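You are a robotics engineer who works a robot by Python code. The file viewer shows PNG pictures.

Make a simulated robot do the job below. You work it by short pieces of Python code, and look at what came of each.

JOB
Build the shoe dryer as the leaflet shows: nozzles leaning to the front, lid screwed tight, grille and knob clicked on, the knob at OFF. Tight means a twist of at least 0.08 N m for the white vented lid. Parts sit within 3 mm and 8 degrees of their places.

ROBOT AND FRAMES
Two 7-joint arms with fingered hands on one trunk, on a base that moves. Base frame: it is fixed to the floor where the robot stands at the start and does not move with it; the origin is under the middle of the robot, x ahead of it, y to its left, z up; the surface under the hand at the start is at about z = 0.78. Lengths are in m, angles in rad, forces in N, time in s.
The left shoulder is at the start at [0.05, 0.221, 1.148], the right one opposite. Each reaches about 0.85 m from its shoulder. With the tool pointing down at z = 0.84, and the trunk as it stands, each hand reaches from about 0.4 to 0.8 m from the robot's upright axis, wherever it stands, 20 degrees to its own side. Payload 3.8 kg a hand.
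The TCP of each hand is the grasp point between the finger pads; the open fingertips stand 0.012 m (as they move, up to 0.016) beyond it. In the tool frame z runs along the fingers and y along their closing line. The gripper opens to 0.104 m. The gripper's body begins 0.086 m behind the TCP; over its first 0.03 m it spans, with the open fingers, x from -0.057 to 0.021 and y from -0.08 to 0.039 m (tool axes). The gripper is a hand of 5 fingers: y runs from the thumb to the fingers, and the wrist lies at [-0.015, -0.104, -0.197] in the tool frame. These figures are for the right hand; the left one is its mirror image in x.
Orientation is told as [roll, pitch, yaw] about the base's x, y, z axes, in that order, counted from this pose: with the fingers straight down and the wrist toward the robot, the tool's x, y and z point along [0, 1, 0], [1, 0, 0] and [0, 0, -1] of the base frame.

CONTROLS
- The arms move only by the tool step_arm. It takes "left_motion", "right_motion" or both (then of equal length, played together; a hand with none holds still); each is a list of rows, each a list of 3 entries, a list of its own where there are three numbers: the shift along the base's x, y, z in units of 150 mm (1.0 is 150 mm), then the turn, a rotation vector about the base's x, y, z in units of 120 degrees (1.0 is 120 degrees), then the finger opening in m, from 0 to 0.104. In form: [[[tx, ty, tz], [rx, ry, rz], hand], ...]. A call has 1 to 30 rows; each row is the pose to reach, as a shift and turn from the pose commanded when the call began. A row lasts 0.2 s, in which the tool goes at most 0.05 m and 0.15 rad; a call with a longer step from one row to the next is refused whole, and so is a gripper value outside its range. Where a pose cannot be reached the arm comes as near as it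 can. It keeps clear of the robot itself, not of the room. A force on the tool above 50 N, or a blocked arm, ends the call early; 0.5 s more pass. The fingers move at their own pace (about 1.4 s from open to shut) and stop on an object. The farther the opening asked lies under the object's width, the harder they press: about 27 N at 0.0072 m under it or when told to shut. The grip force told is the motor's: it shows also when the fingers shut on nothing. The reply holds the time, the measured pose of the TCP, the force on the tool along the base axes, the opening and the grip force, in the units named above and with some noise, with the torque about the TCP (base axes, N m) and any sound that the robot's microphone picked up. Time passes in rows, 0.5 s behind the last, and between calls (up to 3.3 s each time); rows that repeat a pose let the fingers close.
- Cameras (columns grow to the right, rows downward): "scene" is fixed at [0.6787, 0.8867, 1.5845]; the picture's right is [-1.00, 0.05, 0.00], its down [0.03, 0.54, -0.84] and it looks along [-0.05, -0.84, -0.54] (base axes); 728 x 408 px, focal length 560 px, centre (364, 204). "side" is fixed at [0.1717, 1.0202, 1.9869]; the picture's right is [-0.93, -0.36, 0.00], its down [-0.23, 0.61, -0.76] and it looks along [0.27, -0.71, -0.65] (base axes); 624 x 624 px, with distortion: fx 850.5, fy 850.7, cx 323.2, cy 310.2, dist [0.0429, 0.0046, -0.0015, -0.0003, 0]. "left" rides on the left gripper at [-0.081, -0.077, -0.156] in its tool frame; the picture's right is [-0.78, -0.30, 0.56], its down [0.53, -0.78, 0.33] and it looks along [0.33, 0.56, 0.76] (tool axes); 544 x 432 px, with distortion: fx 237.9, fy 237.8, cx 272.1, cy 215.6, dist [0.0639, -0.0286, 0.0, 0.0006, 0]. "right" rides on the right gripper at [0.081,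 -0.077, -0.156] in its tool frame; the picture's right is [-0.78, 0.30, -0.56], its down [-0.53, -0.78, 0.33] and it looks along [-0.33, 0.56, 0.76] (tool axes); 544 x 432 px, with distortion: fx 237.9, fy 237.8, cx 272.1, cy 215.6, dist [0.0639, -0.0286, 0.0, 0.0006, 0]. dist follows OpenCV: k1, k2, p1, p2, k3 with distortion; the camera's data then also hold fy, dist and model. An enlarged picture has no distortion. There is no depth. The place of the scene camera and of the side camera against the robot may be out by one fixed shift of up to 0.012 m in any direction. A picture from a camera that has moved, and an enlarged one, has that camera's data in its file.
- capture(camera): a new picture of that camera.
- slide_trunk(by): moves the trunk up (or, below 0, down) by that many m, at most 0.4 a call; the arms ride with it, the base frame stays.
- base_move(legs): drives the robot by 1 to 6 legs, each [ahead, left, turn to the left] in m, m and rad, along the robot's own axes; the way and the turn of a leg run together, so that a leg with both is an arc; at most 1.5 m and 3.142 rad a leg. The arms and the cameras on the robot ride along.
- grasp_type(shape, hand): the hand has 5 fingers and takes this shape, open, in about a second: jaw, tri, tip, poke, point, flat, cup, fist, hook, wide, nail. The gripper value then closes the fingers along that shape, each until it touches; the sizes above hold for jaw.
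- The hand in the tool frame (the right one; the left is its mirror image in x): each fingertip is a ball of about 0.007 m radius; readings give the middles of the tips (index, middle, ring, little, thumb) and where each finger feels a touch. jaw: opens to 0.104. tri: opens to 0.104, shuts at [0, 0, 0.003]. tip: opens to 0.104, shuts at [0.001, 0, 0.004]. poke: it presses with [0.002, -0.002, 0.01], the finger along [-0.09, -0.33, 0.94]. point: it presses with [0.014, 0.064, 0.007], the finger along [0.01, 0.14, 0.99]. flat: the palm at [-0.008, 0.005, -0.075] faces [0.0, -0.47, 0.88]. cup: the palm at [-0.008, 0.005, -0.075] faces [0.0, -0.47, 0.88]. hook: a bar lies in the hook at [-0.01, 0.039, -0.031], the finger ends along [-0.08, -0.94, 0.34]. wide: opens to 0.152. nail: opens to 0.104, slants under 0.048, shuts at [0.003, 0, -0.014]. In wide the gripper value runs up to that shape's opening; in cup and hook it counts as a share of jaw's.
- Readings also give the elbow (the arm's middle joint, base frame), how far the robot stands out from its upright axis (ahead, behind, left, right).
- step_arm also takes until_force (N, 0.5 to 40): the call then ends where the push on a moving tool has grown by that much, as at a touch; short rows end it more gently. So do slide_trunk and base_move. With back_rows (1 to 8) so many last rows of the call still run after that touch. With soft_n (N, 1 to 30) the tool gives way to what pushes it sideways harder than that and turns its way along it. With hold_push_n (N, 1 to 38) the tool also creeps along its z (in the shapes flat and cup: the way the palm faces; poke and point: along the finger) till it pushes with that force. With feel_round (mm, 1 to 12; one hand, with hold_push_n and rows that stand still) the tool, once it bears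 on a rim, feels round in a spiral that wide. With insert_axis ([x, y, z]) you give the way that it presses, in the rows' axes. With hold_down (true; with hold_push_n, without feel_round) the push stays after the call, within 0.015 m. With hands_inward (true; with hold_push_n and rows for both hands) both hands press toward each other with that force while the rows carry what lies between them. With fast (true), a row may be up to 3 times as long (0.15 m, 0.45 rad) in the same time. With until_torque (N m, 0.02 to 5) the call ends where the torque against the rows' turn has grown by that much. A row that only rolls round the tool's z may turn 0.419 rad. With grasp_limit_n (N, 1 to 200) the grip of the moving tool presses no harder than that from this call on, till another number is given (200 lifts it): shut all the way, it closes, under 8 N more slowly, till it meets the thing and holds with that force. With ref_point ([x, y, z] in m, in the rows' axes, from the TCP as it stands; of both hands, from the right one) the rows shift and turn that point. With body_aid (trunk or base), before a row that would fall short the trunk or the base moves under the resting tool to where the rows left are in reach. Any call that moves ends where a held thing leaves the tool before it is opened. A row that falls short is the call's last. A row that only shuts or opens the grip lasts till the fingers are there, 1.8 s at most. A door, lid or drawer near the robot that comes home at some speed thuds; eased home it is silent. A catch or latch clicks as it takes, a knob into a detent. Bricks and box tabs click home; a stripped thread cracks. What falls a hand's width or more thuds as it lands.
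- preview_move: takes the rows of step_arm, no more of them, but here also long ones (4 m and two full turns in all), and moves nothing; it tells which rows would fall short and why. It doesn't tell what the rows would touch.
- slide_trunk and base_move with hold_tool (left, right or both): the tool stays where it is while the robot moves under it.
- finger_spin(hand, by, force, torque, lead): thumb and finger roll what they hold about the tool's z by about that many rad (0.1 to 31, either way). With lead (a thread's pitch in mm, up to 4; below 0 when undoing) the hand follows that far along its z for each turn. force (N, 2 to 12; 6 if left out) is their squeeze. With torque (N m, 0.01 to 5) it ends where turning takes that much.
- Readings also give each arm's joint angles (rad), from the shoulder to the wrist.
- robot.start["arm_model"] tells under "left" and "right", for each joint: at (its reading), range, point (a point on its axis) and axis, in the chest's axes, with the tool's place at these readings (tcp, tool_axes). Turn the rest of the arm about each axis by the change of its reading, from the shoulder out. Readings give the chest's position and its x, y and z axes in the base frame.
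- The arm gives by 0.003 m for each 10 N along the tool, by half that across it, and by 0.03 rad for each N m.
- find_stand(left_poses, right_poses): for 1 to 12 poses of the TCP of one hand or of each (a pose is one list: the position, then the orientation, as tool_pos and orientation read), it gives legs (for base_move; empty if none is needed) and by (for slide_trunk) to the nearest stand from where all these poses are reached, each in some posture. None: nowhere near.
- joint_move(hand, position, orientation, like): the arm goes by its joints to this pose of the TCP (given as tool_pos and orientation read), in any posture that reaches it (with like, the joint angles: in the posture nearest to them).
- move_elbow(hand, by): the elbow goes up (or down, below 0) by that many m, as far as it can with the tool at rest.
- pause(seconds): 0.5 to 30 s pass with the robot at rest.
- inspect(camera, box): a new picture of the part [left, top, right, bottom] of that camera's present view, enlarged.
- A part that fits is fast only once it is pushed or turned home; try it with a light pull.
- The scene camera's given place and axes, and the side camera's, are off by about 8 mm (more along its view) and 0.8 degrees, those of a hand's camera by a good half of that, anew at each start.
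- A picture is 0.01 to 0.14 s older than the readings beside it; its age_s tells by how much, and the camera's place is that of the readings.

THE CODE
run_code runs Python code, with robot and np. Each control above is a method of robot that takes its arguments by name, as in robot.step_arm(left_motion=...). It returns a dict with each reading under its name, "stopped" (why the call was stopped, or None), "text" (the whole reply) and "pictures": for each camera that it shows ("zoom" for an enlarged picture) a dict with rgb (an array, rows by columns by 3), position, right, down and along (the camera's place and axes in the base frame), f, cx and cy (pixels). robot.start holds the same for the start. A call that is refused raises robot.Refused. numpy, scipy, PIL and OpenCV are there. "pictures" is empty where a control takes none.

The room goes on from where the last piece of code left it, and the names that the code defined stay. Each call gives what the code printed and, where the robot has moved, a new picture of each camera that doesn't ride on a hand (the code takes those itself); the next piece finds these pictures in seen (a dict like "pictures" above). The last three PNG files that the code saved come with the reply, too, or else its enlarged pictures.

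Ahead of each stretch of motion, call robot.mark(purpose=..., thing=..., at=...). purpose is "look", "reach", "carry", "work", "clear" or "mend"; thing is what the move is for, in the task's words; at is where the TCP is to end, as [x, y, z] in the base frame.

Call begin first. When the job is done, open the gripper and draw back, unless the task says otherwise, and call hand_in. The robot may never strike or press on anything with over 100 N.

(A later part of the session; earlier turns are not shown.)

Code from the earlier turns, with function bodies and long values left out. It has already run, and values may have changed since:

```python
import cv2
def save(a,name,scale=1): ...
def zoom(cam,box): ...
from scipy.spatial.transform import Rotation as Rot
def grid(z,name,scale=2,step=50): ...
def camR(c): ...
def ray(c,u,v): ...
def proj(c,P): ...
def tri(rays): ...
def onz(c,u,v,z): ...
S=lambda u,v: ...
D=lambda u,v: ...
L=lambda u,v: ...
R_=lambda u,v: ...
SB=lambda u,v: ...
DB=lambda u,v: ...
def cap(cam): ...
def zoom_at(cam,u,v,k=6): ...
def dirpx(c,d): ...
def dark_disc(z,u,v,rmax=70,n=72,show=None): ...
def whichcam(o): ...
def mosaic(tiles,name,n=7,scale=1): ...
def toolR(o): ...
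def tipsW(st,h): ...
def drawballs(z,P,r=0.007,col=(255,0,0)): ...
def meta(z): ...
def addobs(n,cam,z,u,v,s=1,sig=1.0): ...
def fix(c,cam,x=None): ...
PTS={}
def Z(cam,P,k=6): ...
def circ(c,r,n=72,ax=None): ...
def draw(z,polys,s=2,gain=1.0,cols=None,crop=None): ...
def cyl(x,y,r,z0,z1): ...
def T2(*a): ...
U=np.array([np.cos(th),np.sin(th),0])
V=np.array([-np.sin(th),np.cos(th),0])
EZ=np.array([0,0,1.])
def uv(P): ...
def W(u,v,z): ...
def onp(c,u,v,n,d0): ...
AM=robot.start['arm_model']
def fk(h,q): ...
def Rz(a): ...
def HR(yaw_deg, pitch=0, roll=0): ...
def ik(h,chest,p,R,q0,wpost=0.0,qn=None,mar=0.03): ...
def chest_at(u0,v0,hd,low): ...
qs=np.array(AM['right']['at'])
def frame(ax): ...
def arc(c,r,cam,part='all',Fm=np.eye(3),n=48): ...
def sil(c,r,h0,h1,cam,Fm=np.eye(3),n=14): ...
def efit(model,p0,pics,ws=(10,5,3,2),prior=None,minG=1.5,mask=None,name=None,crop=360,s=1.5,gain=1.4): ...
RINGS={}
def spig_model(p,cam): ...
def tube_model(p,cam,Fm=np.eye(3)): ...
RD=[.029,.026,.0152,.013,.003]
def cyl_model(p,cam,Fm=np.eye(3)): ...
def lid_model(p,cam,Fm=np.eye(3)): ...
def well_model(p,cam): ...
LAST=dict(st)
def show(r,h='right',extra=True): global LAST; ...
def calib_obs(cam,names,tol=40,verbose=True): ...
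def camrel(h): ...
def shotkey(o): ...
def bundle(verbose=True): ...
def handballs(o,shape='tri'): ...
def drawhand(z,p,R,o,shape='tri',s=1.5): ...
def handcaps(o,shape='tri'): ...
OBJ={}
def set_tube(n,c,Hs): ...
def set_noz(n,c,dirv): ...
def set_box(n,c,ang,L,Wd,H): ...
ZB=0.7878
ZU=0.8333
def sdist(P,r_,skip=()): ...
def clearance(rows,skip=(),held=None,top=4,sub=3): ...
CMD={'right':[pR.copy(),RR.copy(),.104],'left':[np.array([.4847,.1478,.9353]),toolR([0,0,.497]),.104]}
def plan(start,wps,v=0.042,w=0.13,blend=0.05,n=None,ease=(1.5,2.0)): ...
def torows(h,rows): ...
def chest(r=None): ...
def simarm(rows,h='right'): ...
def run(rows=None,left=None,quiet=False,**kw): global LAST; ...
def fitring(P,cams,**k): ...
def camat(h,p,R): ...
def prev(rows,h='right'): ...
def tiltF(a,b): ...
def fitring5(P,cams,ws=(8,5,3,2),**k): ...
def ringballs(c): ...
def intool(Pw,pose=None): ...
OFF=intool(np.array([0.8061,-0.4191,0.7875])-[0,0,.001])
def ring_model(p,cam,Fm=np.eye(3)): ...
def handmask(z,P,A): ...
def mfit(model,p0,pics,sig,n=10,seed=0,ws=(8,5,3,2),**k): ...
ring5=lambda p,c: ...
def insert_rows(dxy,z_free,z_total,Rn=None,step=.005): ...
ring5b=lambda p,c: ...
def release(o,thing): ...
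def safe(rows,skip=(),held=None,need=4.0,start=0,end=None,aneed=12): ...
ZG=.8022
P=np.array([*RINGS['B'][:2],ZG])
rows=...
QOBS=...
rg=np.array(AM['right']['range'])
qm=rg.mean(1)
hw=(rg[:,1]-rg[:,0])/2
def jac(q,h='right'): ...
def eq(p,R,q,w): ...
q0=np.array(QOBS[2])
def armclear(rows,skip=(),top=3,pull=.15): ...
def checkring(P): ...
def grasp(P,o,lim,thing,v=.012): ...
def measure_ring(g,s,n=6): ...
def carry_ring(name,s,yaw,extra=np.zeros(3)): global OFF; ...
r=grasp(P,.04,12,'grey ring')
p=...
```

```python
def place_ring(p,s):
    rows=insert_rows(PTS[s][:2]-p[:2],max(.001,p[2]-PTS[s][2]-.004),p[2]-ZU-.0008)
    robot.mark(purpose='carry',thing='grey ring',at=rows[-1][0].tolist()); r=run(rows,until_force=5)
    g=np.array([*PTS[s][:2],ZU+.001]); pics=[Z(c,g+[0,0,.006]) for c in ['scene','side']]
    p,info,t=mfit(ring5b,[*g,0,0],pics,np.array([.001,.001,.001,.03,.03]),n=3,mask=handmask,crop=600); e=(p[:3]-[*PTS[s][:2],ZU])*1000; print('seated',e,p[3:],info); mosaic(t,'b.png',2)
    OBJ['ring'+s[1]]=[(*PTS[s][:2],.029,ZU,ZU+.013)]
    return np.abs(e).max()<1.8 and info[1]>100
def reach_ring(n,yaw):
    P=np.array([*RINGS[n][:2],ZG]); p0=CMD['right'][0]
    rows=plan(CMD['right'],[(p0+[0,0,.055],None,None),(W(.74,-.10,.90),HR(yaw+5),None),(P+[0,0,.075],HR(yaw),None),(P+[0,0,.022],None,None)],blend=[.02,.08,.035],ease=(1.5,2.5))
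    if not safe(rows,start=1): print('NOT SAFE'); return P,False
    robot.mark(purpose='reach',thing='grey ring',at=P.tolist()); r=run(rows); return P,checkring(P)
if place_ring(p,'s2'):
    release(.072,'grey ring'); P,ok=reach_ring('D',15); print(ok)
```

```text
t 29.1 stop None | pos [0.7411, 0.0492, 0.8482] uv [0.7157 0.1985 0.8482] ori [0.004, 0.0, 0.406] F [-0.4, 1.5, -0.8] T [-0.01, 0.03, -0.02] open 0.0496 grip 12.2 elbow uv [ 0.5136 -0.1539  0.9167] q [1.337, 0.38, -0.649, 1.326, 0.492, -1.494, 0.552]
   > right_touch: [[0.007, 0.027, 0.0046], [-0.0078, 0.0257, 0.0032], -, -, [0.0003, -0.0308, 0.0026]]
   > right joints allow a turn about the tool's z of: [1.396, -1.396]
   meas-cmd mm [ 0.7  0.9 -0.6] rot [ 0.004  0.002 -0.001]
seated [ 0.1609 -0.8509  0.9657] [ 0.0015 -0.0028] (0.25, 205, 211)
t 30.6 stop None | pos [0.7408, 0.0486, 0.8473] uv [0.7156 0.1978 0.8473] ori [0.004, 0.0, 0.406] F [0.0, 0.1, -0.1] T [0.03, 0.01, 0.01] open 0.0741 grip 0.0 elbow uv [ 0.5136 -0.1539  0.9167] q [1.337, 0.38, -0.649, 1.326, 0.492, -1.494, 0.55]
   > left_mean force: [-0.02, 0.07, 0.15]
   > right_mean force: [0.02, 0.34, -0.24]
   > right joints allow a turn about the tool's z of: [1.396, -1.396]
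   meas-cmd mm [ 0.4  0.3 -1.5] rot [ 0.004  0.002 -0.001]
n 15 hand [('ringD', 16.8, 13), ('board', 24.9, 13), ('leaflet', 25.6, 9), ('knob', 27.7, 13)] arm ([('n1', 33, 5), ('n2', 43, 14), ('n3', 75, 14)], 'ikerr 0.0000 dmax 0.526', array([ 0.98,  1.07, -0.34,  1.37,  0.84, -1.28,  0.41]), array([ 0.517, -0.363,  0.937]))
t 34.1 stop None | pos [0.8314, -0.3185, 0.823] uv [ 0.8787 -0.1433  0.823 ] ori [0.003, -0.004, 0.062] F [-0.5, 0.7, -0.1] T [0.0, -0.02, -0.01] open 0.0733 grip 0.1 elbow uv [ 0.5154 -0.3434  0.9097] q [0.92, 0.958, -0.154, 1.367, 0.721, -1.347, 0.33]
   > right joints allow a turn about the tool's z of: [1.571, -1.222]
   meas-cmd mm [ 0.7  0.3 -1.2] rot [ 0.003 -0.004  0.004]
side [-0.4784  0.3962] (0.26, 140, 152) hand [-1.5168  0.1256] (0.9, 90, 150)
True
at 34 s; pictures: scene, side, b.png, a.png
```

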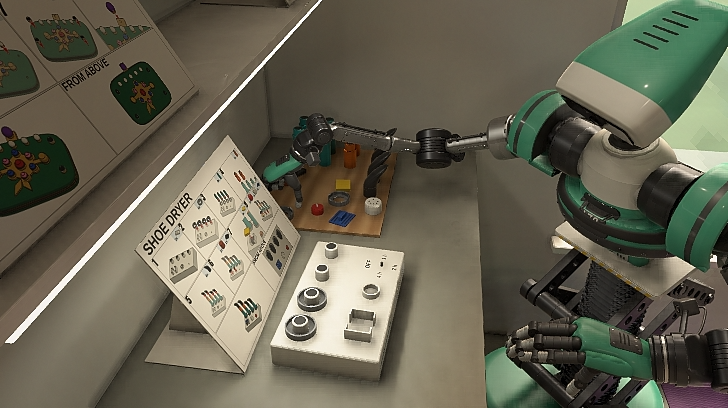

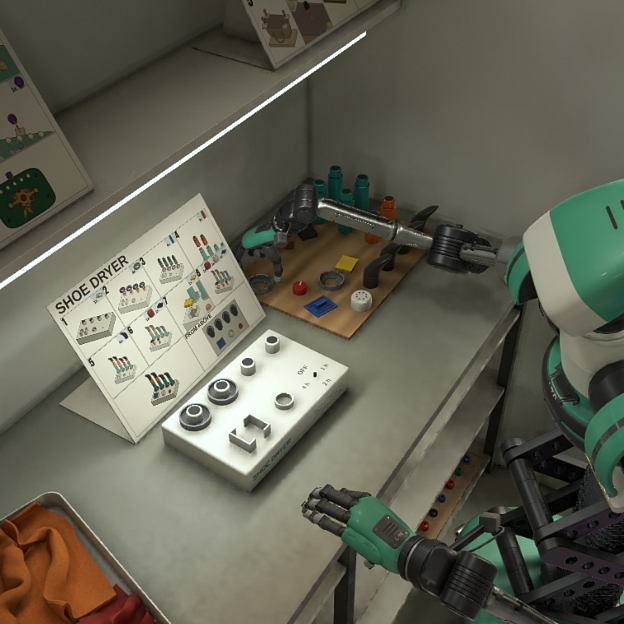

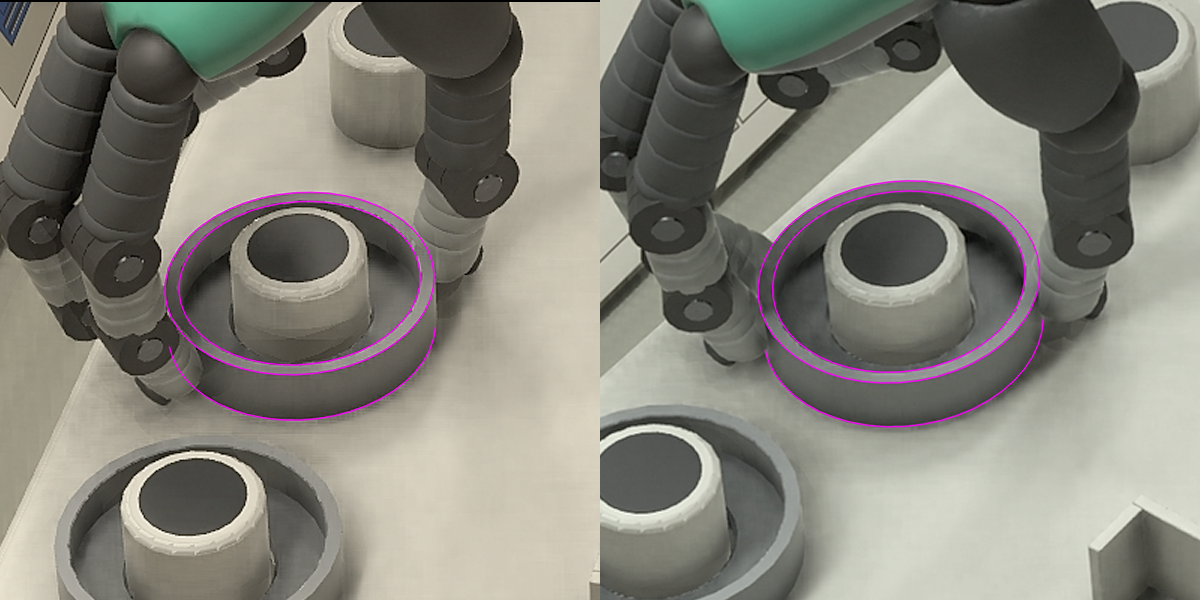

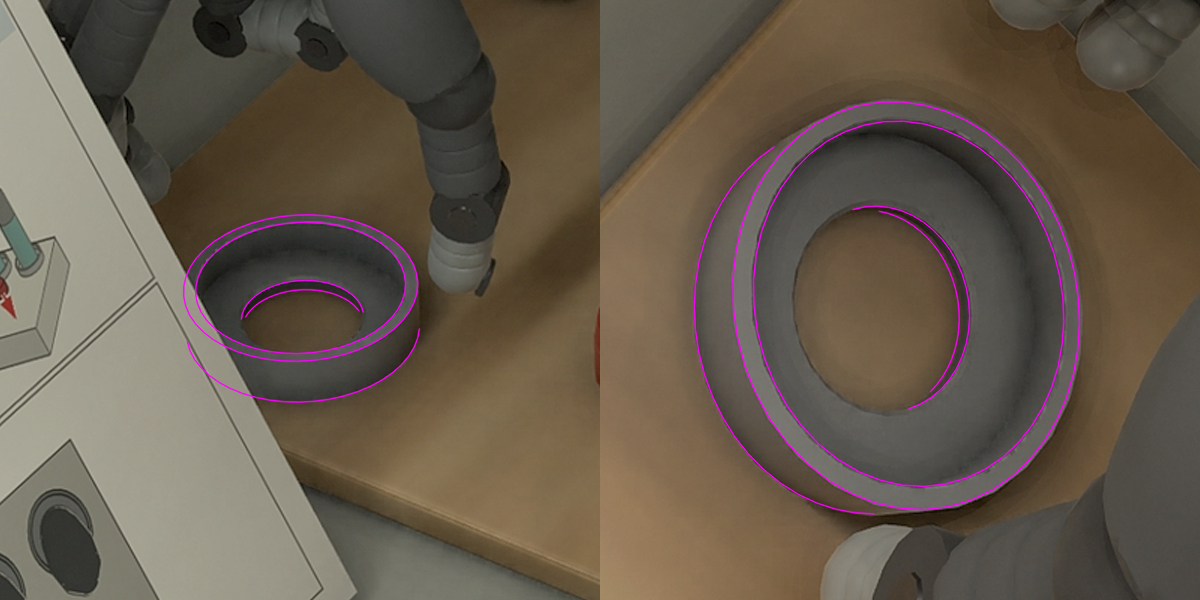

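```python
def carry_ring(name,s,yaw,extra=np.zeros(3),via=(.735,-.11,.90)):
    global OFF
    OFF=np.array([.0003,0,.0138]); OBJ.pop('ring'+name,None)
    R1=HR(yaw); H1=PTS[s]+[0,0,.006]-R1@OFF; p0=CMD['right'][0]
    rows=plan(CMD['right'],[(p0+[0,0,.06]+extra,None,None),(W(*via),HR(yaw-5),None),(H1+[0,0,.022],R1,None),(H1,None,None)],blend=[.03,.08,.02],ease=(1.5,4))
    if not safe(rows,held=ringballs(OFF),start=1): print('NOT SAFE'); return None,None
    robot.mark(purpose='carry',thing='grey ring',at=(H1-[0,0,.029]).tolist()); r=run(rows)
    return measure_ring(CMD['right'][0]+R1@OFF,s)
r=grasp(P+[-.0004,.0003,.0003],.04,12,'grey ring')
if .045<r['right_opening']<.062: p,info=carry_ring('D','s3',30,-.01*U)
```

```text
t 36.5 stop None | pos [0.83, -0.3181, 0.8019] uv [ 0.8773 -0.1432  0.8019] ori [0.003, -0.002, 0.062] F [0.1, 0.3, -0.1] T [0.02, 0.01, 0.03] open 0.0505 grip 12.0 elbow uv [ 0.5098 -0.3449  0.9052] q [0.876, 0.949, -0.148, 1.363, 0.712, -1.304, 0.337]
   > right_touch: [[0.0072, 0.027, 0.004], [-0.008, 0.0272, 0.0034], -, -, [0.0009, -0.0301, 0.0026]]
   > right joints allow a turn about the tool's z of: [1.571, -1.222]
   meas-cmd mm [-0.3  0.4 -0.6] rot [ 0.003 -0.002  0.004]
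   tips [[0.0088, 0.0323, 0.0045], [-0.0096, 0.0306, 0.0037], [-0.0248, -0.0075, -0.0605], [-0.0362, -0.0077, -0.0664], [-0.0002, -0.0351, 0.0029]]
n 13 hand [('s3', 7.9, 11), ('ring2', 26.8, 11), ('s4', 27.4, 8), ('unit', 29.3, 11)] arm ([('n1', 25, 0), ('n2', 34, 0), ('table', 67, 0)], 'ikerr 0.0000 dmax 0.516', array([ 1.41,  0.71, -0.82,  1.6 ,  0.74, -1.55,  0.77]), array([ 0.547, -0.235,  0.948]))
t 39.4 stop None | pos [0.723, -0.0239, 0.877] uv [0.7128 0.1232 0.877 ] ori [0.002, -0.002, 0.315] F [0.5, 0.3, -0.2] T [0.01, 0.02, 0.0] open 0.0499 grip 12.1 elbow uv [ 0.527  -0.2073  0.9096] q [1.251, 0.559, -0.565, 1.602, 0.543, -1.648, 0.632]
   > right_touch: [[0.0072, 0.0268, 0.0048], [-0.0085, 0.0266, 0.0037], -, -, [0.0003, -0.0301, 0.003]]
   > right joints allow a turn about the tool's z of: [1.745, -1.92]
   meas-cmd mm [ 1.3 -0.4 -0.4] rot [ 0.003 -0.001 -0.004]
ring [ 0.7228 -0.0232  0.8639 -0.0076  0.0045] (0.26, 258, 297) off mm [1.1487 0.0685 6.3077]
at 39 s; pictures: scene, side, a.png
```

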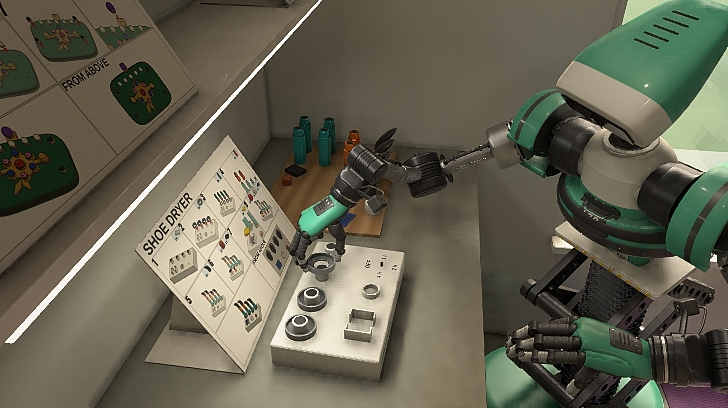

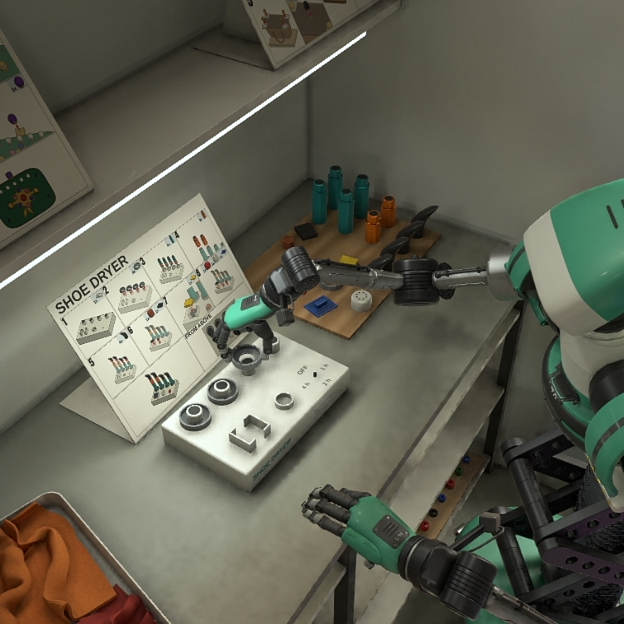

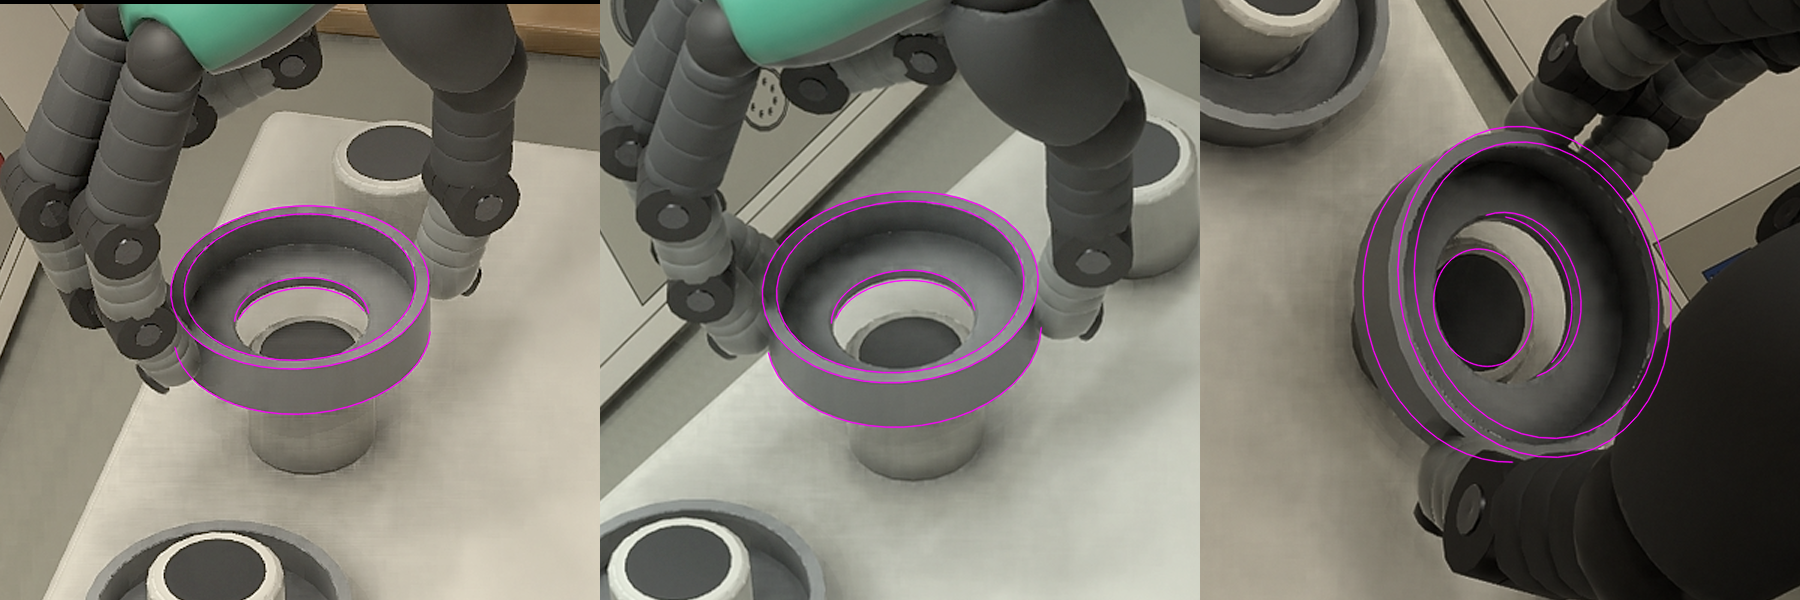

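```python
if place_ring(p,'s3'): release(.072,'grey ring')
QOBS=QOBS[2:]+[[0.262,0.983,0.773,1.398,1.079,-1.478,-0.482],[0.246,0.949,0.77,1.396,1.065,-1.447,-0.501],[1.398,0.361,-0.649,1.302,0.506,-1.538,0.541],[1.337,0.38,-0.649,1.326,0.492,-1.494,0.55],[0.92,0.958,-0.154,1.367,0.721,-1.347,0.33],[0.876,0.949,-0.148,1.363,0.712,-1.304,0.337],[1.251,0.559,-0.565,1.602,0.543,-1.648,0.632],LAST['right_joint angles']]
def swivel(q):
    pts=fk('right',q)[2]@chest()[1].T; a=pts[5]-pts[1];a/=np.linalg.norm(a);e=pts[3]-pts[1];e-=a*(e@a);d=-EZ+a*a[2];d/=np.linalg.norm(d)
    return np.degrees(np.arctan2(e@np.cross(d,a),e@d))
def nullv(q):
    n=np.linalg.svd(jac(q))[2][-1]; return n*np.sign((chest()[1]@(fk('right',q+1e-3*n)[2][3]-fk('right',q)[2][3]))[2])
Qo=np.array(QOBS);N=np.array([nullv(q) for q in Qo]);b=(N*Qo).sum(1)
for lam in (.01,.05):
    qr=np.linalg.solve(N.T@N+lam**2*np.eye(7),N.T@b+lam**2*qs); print(lam,np.round(qr,2),np.round(N@qr-b,2))
print(np.round([swivel(q) for q in Qo]))
def eq(p,R,q):
    for i in range(40):
        n=nullv(q); g=n@(q-qr); q,e,pts=ik('right',chest(),p,R,q-.5*g*n,mar=0.0)
        if abs(g)<.005: break
    return np.round(q,2),np.round(uv(pts[3]),3),round(swivel(q))
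for P_,y in ((np.array([*RINGS['C'][:2],ZG]),10),(np.array([*RINGS['C'][:2],ZG]),30),(np.array([*RINGS['C'][:2],ZG]),-10),(PTS['s4']-[0,0,.01],25),(np.array([.5976,-.3362,.81]),10)):
    q,_,_=ik('right',chest(),P_,HR(y),q0); print(y,eq(P_,HR(y),q))
```

```text
t 41.2 stop None | pos [0.7225, -0.0233, 0.8472] uv [0.7122 0.1237 0.8472] ori [0.002, -0.002, 0.315] F [0.2, 0.1, 0.6] T [0.02, 0.0, -0.02] open 0.0499 grip 11.9 elbow uv [ 0.5242 -0.2175  0.8946] q [1.187, 0.569, -0.572, 1.613, 0.522, -1.593, 0.646]
   > right_touch: [[0.0071, 0.0269, 0.004], [-0.0078, 0.0275, 0.0038], -, -, [-0.0004, -0.0295, 0.003]]
   > right joints allow a turn about the tool's z of: [0.873, -1.92]
   meas-cmd mm [ 1.9  0.3 -0.4] rot [ 0.003 -0.001 -0.004]
seated [0.316  0.2853 0.769 ] [-0.0092  0.0019] (0.25, 208, 212)
t 42.7 stop None | pos [0.7226, -0.0233, 0.8476] uv [0.7123 0.1237 0.8476] ori [0.002, -0.002, 0.315] F [0.7, 0.3, 0.5] T [0.02, 0.03, 0.01] open 0.0714 grip 0.1 elbow uv [ 0.5242 -0.2175  0.8946] q [1.189, 0.569, -0.572, 1.613, 0.522, -1.593, 0.646]
   > left_mean force: [-0.01, 0.14, 0.1]
   > right_mean force: [-0.12, 0.22, -0.28]
   > right joints allow a turn about the tool's z of: [0.873, -1.92]
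   meas-cmd mm [2.  0.3 0. ] rot [ 0.003 -0.001 -0.004]
0.01 [ 0.9  -1.43  0.08  1.97  0.93  0.21  2.48] [-0.01  0.05 -0.01  0.01 -0.04  0.02  0.01  0.01 -0.02 -0.01  0.   -0.01]
0.05 [ 1.22  0.15  0.65  1.98  1.73 -1.12  1.1 ] [ 0.03  0.08  0.01  0.01 -0.05 -0.01  0.01 -0.01 -0.03 -0.03  0.   -0.03]
[48. 48. 38. 38. 38. 38. 42. 42. 48. 49. 44. 45.]
10 (array([ 0.11,  0.8 ,  0.62,  1.99,  0.66, -1.53,  0.37]), array([ 0.401, -0.42 ,  0.841]), 43)
30 (array([ 0.13,  0.79,  0.69,  1.91,  0.89, -1.49, -0.04]), array([ 0.402, -0.418,  0.84 ]), 40)
-10 (array([ 0.15,  0.86,  0.5 ,  2.02,  0.48, -1.65,  0.77]), array([ 0.414, -0.42 ,  0.851]), 47)
25 (array([ 1.02,  0.74, -0.43,  1.83,  0.57, -1.66,  0.7 ]), array([ 0.516, -0.279,  0.885]), 47)
10 (array([-0.04,  0.67,  0.67,  2.37,  0.6 , -1.69,  0.51]), array([ 0.354, -0.424,  0.818]), 41)
at 43 s; pictures: scene, side, b.png
```

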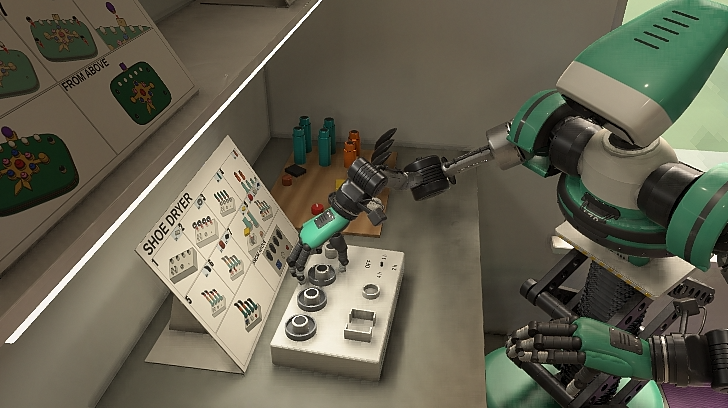

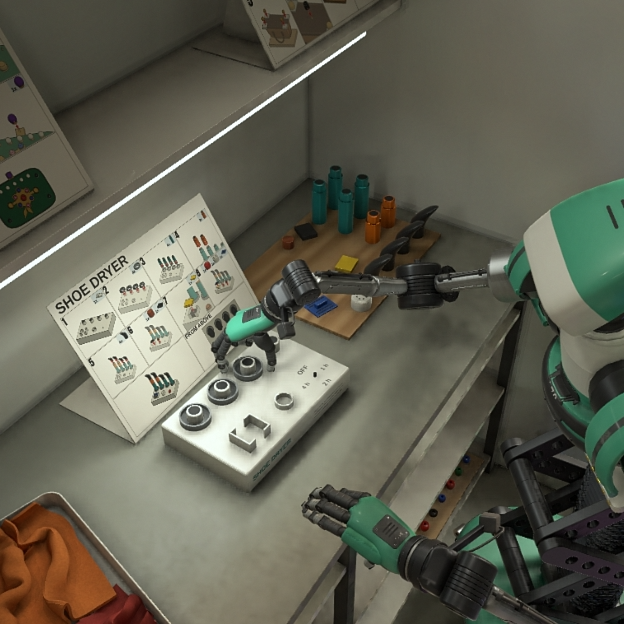

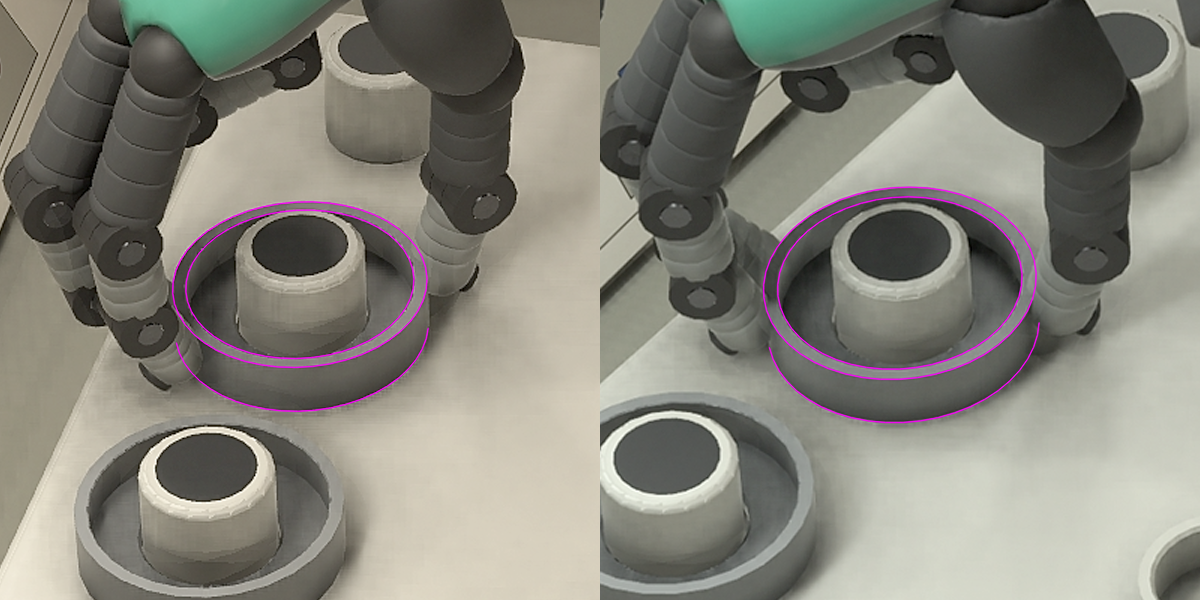

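```python
def armclear(rows,skip=(),top=3,pull=.15,q=None):
    q=np.array(LAST['right_joint angles']) if q is None else q;best={};emax=0;dmax=0
    for i,(p,R,o) in enumerate(rows):
        n=nullv(q); q=q-np.clip(pull*(n@(q-qr)),-.05,.05)*n
        q,e,pts=ik('right',chest(),p,R,q,mar=0.0);emax=max(emax,e);dmax=max(dmax,np.linalg.norm(pts[5]-pts[1]))
        Pp=np.array([pts[3]]+[pts[4]+s*(pts[5]-pts[4]) for s in np.linspace(-.2,1,8)]);rr=np.array([.064]+[.03]*8)
        for n,d in sdist(Pp,rr,skip).items():
            if d<best.get(n,(9,))[0]: best[n]=(d,i)
    return [(n,round(float(d)*1000),i) for n,(d,i) in sorted(best.items(),key=lambda a:a[1][0])[:top]],'ikerr %.4f dmax %.3f'%(emax,dmax),np.round(q,2),np.round(uv(pts[3]),3),round(swivel(q))
P=np.array([*RINGS['C'][:2],ZG])
robot.mark(purpose='reach',thing='grey ring',at=P.tolist())
r=robot.move_elbow(hand='right',by=0.045); show(r); print(swivel(np.array(r['right_joint angles'])))
p0=CMD['right'][0]
rows=plan(CMD['right'],[(p0+[0,0,.05],None,None),(P+[0,0,.095],HR(0),None),(P+[0,0,.035],None,None)],blend=[.02,.04],ease=(1.5,2.5))
print(armclear(rows,pull=0)); print(safe(rows,start=1))
```

```text
t 43.7 stop None | pos [0.7227, -0.0235, 0.8475] uv [0.7124 0.1235 0.8475] ori [0.001, -0.004, 0.315] F [-0.6, -0.5, 0.0] T [-0.06, 0.0, 0.0] open 0.0715 grip 0.0 elbow uv [ 0.543  -0.243   0.9422] q [1.365, 0.73, -0.866, 1.613, 0.723, -1.482, 0.803]
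61.13738029949708
([('n1', 42, 2), ('wall', 55, 10), ('n2', 56, 3)], 'ikerr 0.0000 dmax 0.472', array([ 1.02,  1.91, -0.89,  2.02,  1.16, -0.99,  1.12]), array([ 0.419, -0.484,  1.102]), 106)
n 13 hand [('ringC', 27.8, 11), ('n1', 30.8, 11), ('s4', 32.6, 2), ('s3', 33.9, 1)] arm ([('table', 10, 12), ('n1', 36, 3), ('n2', 49, 4)], 'ikerr 0.0000 dmax 0.472', array([ 0.2 ,  0.86,  0.58,  2.02,  0.6 , -1.67,  0.56]), array([ 0.422, -0.416,  0.854]), 43)
False
at 44 s; pictures: scene, side
```

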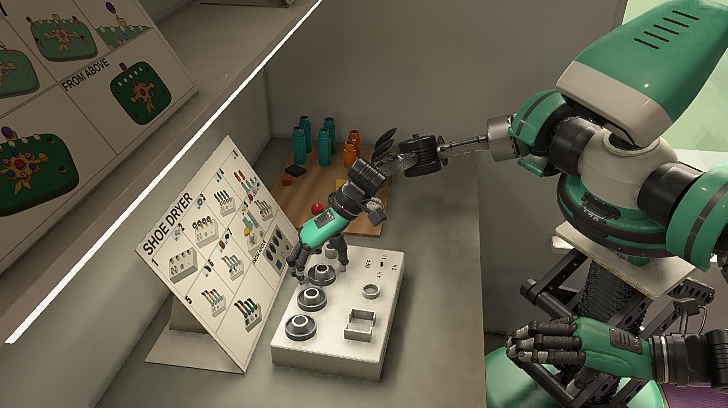

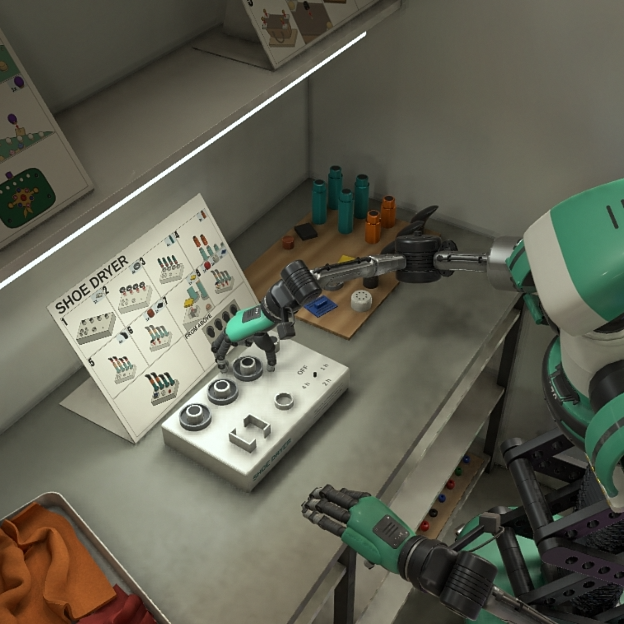

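```python
r=run(rows); print(swivel(np.array(r['right_joint angles']))); print(checkring(P))
```

```text
t 46.7 stop None | pos [0.6853, -0.3894, 0.8366] uv [ 0.75   -0.2423  0.8366] ori [0.001, -0.003, -0.204] F [0.3, 0.2, 0.2] T [-0.01, 0.02, 0.03] open 0.0715 grip 0.1 elbow uv [ 0.4173 -0.4869  1.1003] q [1.026, 1.915, -0.906, 2.025, 1.15, -0.981, 1.124]
   > right joints allow a turn about the tool's z of: [1.047, -2.618]
   meas-cmd mm [-0.4 -1.8 -0.6] rot [ 0.    -0.003  0.   ]
106.301206083372
side [-0.0115 -0.0214] (0.23, 150, 163) hand [-1.2732  0.8877] (0.46, 147, 164)
True
at 47 s; pictures: scene, side, a.png
```

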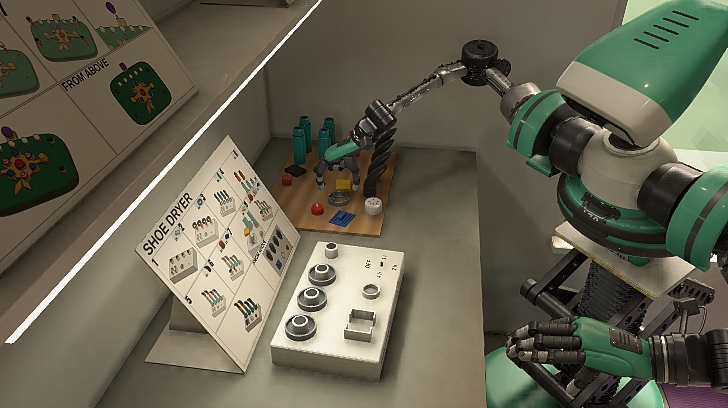

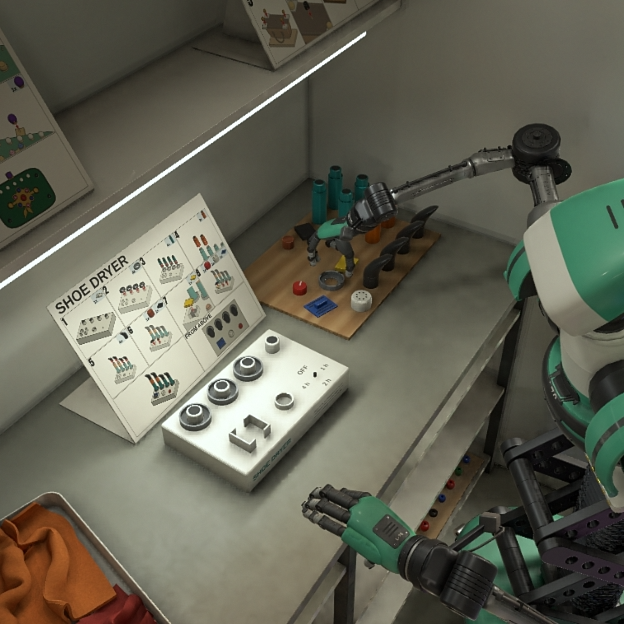

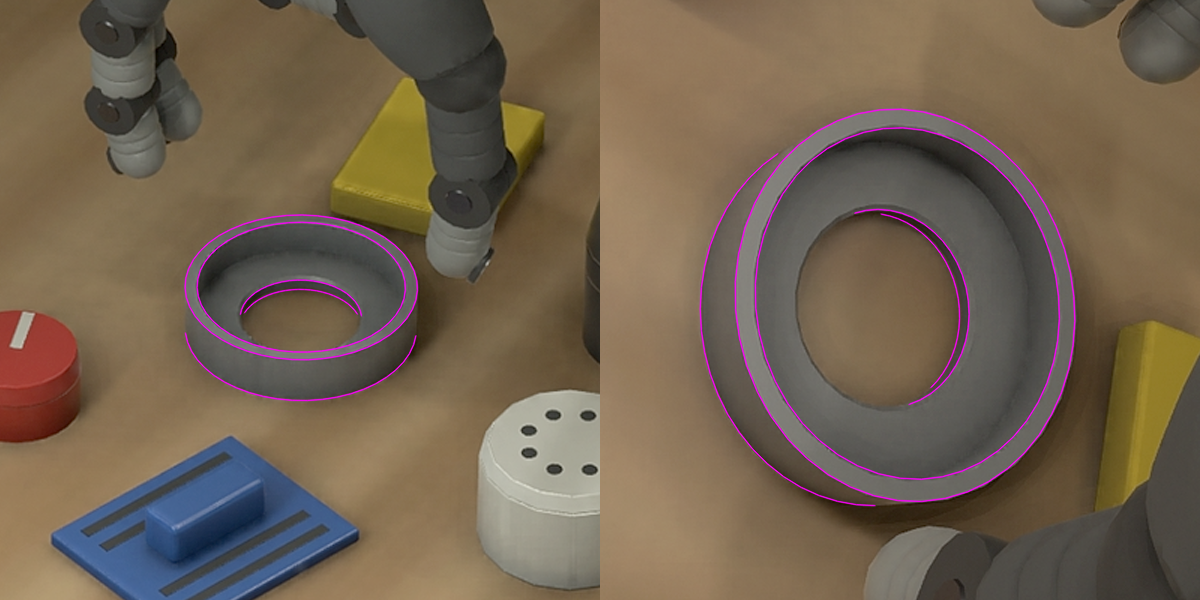

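```python
def safe(rows,skip=(),held=None,need=4.0,start=0,end=None,aneed=12):
    c=clearance(rows[start:end],skip=skip,held=held); a=armclear(rows,pull=0); a2=armclear(rows)
    print('n',len(rows),'hand',[(n,float(d),i) for n,d,i in c],'\n  arm0',a,'\n  armP',a2)
    return c[0][1]>=need and a[0][0][1]>=aneed and a2[0][0][1]>=0 and float(a[1].split()[1])<.001
r=grasp(P+[0,0,.0004],.04,12,'grey ring',v=.015)
if .045<r['right_opening']<.062: p,info=carry_ring('C','s4',20,via=(.73,-.10,.895))
```

```text
t 49.2 stop None | pos [0.6859, -0.3878, 0.8031] uv [ 0.7503 -0.2407  0.8031] ori [0.001, -0.004, -0.202] F [0.1, -0.2, -0.1] T [-0.02, 0.0, -0.03] open 0.0502 grip 11.9 elbow uv [ 0.4235 -0.4848  1.0957] q [0.99, 1.885, -0.962, 2.018, 1.063, -0.923, 1.194]
   > right_touch: [[0.0076, 0.0287, 0.0044], [-0.0074, 0.028, 0.0046], -, -, [-0.0004, -0.0287, 0.003]]
   > right joints allow a turn about the tool's z of: [1.222, -3.491]
   meas-cmd mm [ 0.2 -0.2  0.5] rot [ 0.    -0.004  0.002]
   tips [[0.009, 0.033, 0.0036], [-0.0083, 0.0316, 0.0042], [-0.0238, -0.007, -0.0608], [-0.0356, -0.0073, -0.0664], [-0.0001, -0.0343, 0.0032]]
n 12 hand [('s4', 7.9, 10), ('ring3', 26.5, 10), ('unit', 29.3, 10), ('s3', 33.3, 10)] 
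  arm0 ([('wall', 56, 1), ('n1', 57, 11), ('n2', 65, 8)], 'ikerr 0.0000 dmax 0.428', array([ 1.42,  0.98, -0.92,  1.82,  0.84, -1.57,  0.99]), array([ 0.545, -0.308,  0.973]), 70) 
  armP ([('n1', 35, 11), ('n2', 53, 8), ('wall', 59, 1)], 'ikerr 0.0000 dmax 0.428', array([ 1.2 ,  0.83, -0.61,  1.82,  0.67, -1.69,  0.86]), array([ 0.535, -0.284,  0.924]), 56)
t 51.9 stop None | pos [0.7033, -0.0974, 0.8775] uv [0.7084 0.0472 0.8775] ori [0.003, 0.004, 0.142] F [-0.1, 0.1, 0.2] T [-0.02, -0.02, -0.01] open 0.0501 grip 12.0 elbow uv [ 0.5431 -0.2982  0.9505] q [1.311, 0.918, -0.761, 1.822, 0.771, -1.628, 0.939]
   > right_touch: [[0.0083, 0.0283, 0.0043], [-0.0069, 0.0281, 0.0039], -, -, [-0.0004, -0.0285, 0.0032]]
   > right joints allow a turn about the tool's z of: [2.269, -2.443]
   meas-cmd mm [0.3 0.  0.1] rot [ 0.002  0.004 -0.003]
ring [ 0.7045 -0.0964  0.8645  0.0118  0.0074] (0.26, 259, 306) off mm [1.535  0.733  6.8529]
at 52 s; pictures: scene, side, a.png
```

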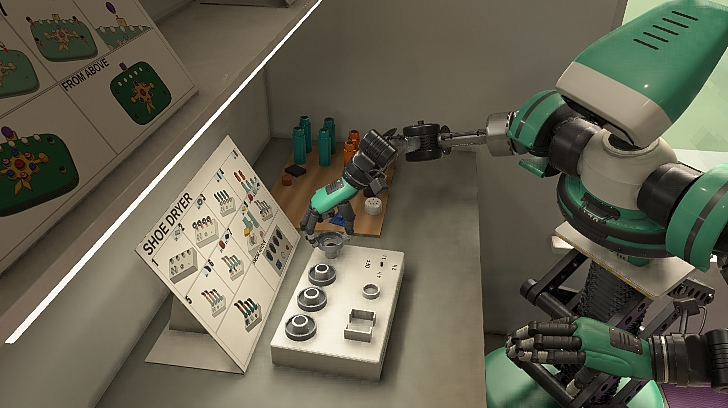

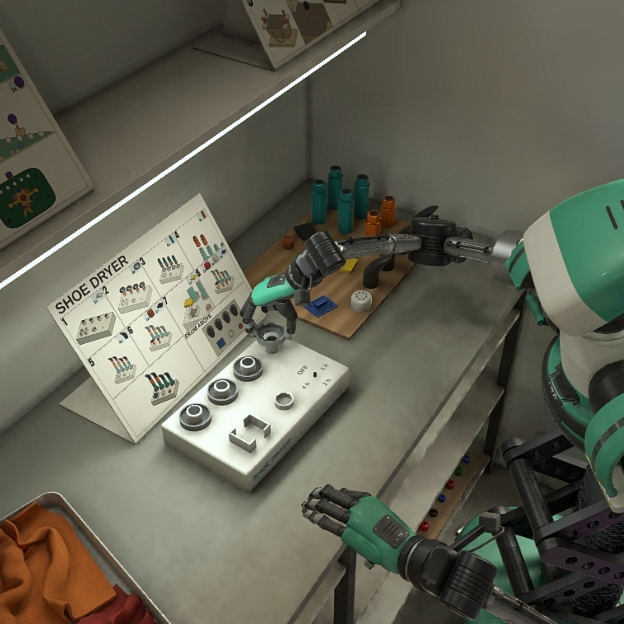

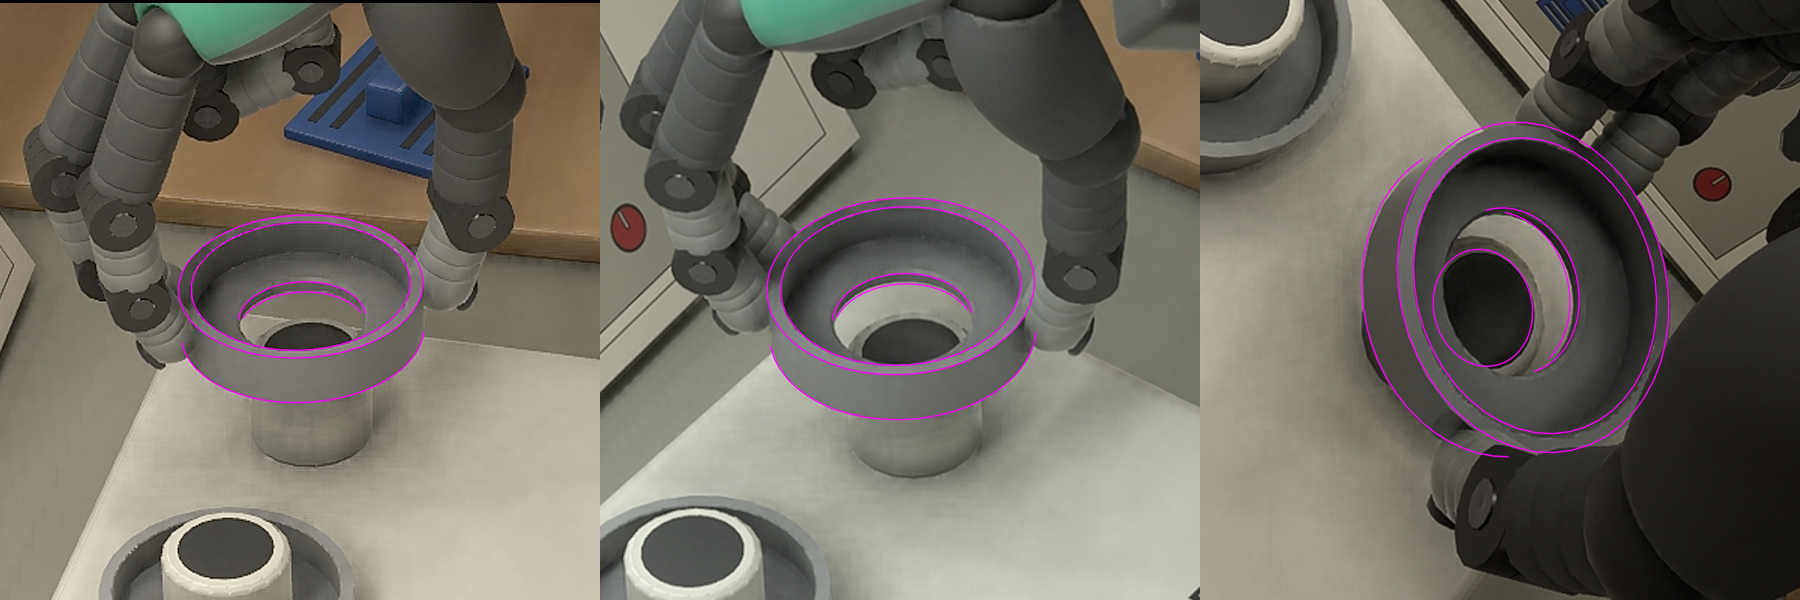

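```python
if place_ring(p,'s4'): release(.068,'grey ring')
ZT=.874
for n in ['t2','t1','t4','t3']:
    sk={'t2':['t2'],'t1':['t1','t2'],'t4':['t1','t2','t4'],'t3':['t1','t2','t3','t4']}[n]
    for y in (-30,-20,-10,0,15,30):
        P=np.array([*PTS[n][:2],ZT]); q,e,pts=ik('right',chest(),P+[0,0,.04],HR(y),np.array(LAST['right_joint angles']))
        print(n,y,[(a,float(b)) for a,b,_ in clearance([[P+[0,0,dz],HR(y),.052] for dz in (.04,.02,0)],skip=sk,top=3)],round(np.linalg.norm(pts[5]-pts[1]),3))
for s in ['s1','s2']:
  for y in (35,45,55):
    for z in (.95,1.005):
        q,e,pts=ik('right',chest(),np.array([*PTS[s][:2],z]),HR(y),np.array(LAST['right_joint angles'])); print(s,y,z,round(e,4),round(np.linalg.norm(pts[5]-pts[1]),3))
```

```text
t 53.7 stop None | pos [0.703, -0.0984, 0.8469] uv [0.7083 0.0462 0.8469] ori [0.003, 0.002, 0.142] F [0.4, -0.6, 1.1] T [0.04, -0.05, 0.01] open 0.05 grip 11.5 elbow uv [ 0.5387 -0.3079  0.9411] q [1.243, 0.932, -0.773, 1.836, 0.738, -1.567, 0.965]
   > right_touch: [[0.0083, 0.0275, 0.0044], [-0.0084, 0.0281, 0.0034], -, -, [-0.0003, -0.0288, 0.0032]]
   > right joints allow a turn about the tool's z of: [2.269, -2.443]
   meas-cmd mm [ 1.6 -0.3 -0.1] rot [ 0.003  0.002 -0.003]
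seated [0.4953 0.1489 0.151 ] [0.0008 0.0017] (0.24, 197, 214)
t 55.2 stop None | pos [0.703, -0.0983, 0.8467] uv [0.7083 0.0463 0.8467] ori [0.003, 0.002, 0.142] F [0.5, -0.4, 0.4] T [0.0, 0.01, 0.0] open 0.0697 grip 0.1 elbow uv [ 0.5387 -0.3079  0.9411] q [1.243, 0.932, -0.775, 1.836, 0.737, -1.567, 0.965]
   > left_mean force: [-0.05, -0.32, 0.02]
   > right_mean force: [0.11, -0.2, 0.9]
   > right_touch: [-, [-0.0082, 0.0447, 0.0126], -, -, -]
   > right joints allow a turn about the tool's z of: [2.269, -2.443]
   meas-cmd mm [ 1.6 -0.2 -0.3] rot [ 0.003  0.002 -0.003]
t2 -30 [('t4', 11.9), ('t1', 14.3), ('o1', 28.3)] 0.499
t2 -20 [('t4', 11.6), ('t1', 11.7), ('o1', 24.6)] 0.5
t2 -10 [('t1', 11.0), ('t4', 13.8), ('o1', 22.0)] 0.504
t2 0 [('t1', 5.2), ('t4', 15.7), ('o1', 21.1)] 0.512
t2 15 [('t1', 2.7), ('t4', 17.6), ('o1', 22.9)] 0.53
t2 30 [('t1', 8.9), ('t4', 23.1), ('o1', 27.9)] 0.553
t1 -30 [('t3', 11.9), ('t4', 46.2), ('blk', 71.3)] 0.57
t1 -20 [('t3', 11.7), ('t4', 49.1), ('blk', 73.8)] 0.57
t1 -10 [('t3', 13.8), ('t4', 53.6), ('board', 74.7)] 0.574
t1 0 [('t3', 15.8), ('t4', 58.6), ('blk', 72.9)] 0.581
t1 15 [('t3', 17.6), ('t4', 51.3), ('wall', 65.6)] 0.597
t1 30 [('t3', 23.2), ('wall', 44.5), ('t4', 46.4)] 0.62
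t4 -30 [('t3', 14.3), ('o2', 28.3), ('wall', 32.5)] 0.527
t4 -20 [('t3', 11.6), ('o2', 24.5), ('wall', 32.7)] 0.531
t4 -10 [('t3', 10.9), ('o2', 22.0), ('wall', 33.7)] 0.537
t4 0 [('t3', 5.1), ('wall', 15.0), ('o2', 21.1)] 0.547
t4 15 [('wall', -10.5), ('t3', 2.6), ('o2', 22.9)] 0.568
t4 30 [('wall', -31.6), ('t3', 8.9), ('o2', 27.9)] 0.592
t3 -30 [('wall', 33.2), ('board', 74.7), ('table', 82.5)] 0.595
t3 -20 [('wall', 33.5), ('board', 74.7), ('table', 82.5)] 0.597
t3 -10 [('wall', 34.4), ('board', 74.7), ('back', 80.2)] 0.603
t3 0 [('wall', 15.8), ('board', 74.7), ('back', 77.6)] 0.612
t3 15 [('wall', -9.8), ('board', 74.7), ('back', 76.9)] 0.623
t3 30 [('wall', -30.9), ('board', 74.7), ('back', 79.8)] 0.623
s1 35 0.95 0.0 0.596
s1 35 1.005 0.0 0.609
s1 45 0.95 0.0 0.595
s1 45 1.005 0.0 0.608
s1 55 0.95 0.0 0.599
s1 55 1.005 0.0001 0.612
s2 35 0.95 0.0 0.539
s2 35 1.005 0.0 0.553
s2 45 0.95 0.0 0.54
s2 45 1.005 0.0 0.554
s2 55 0.95 0.0 0.545
s2 55 1.005 0.0 0.559
at 55 s; pictures: scene, side, b.png
```

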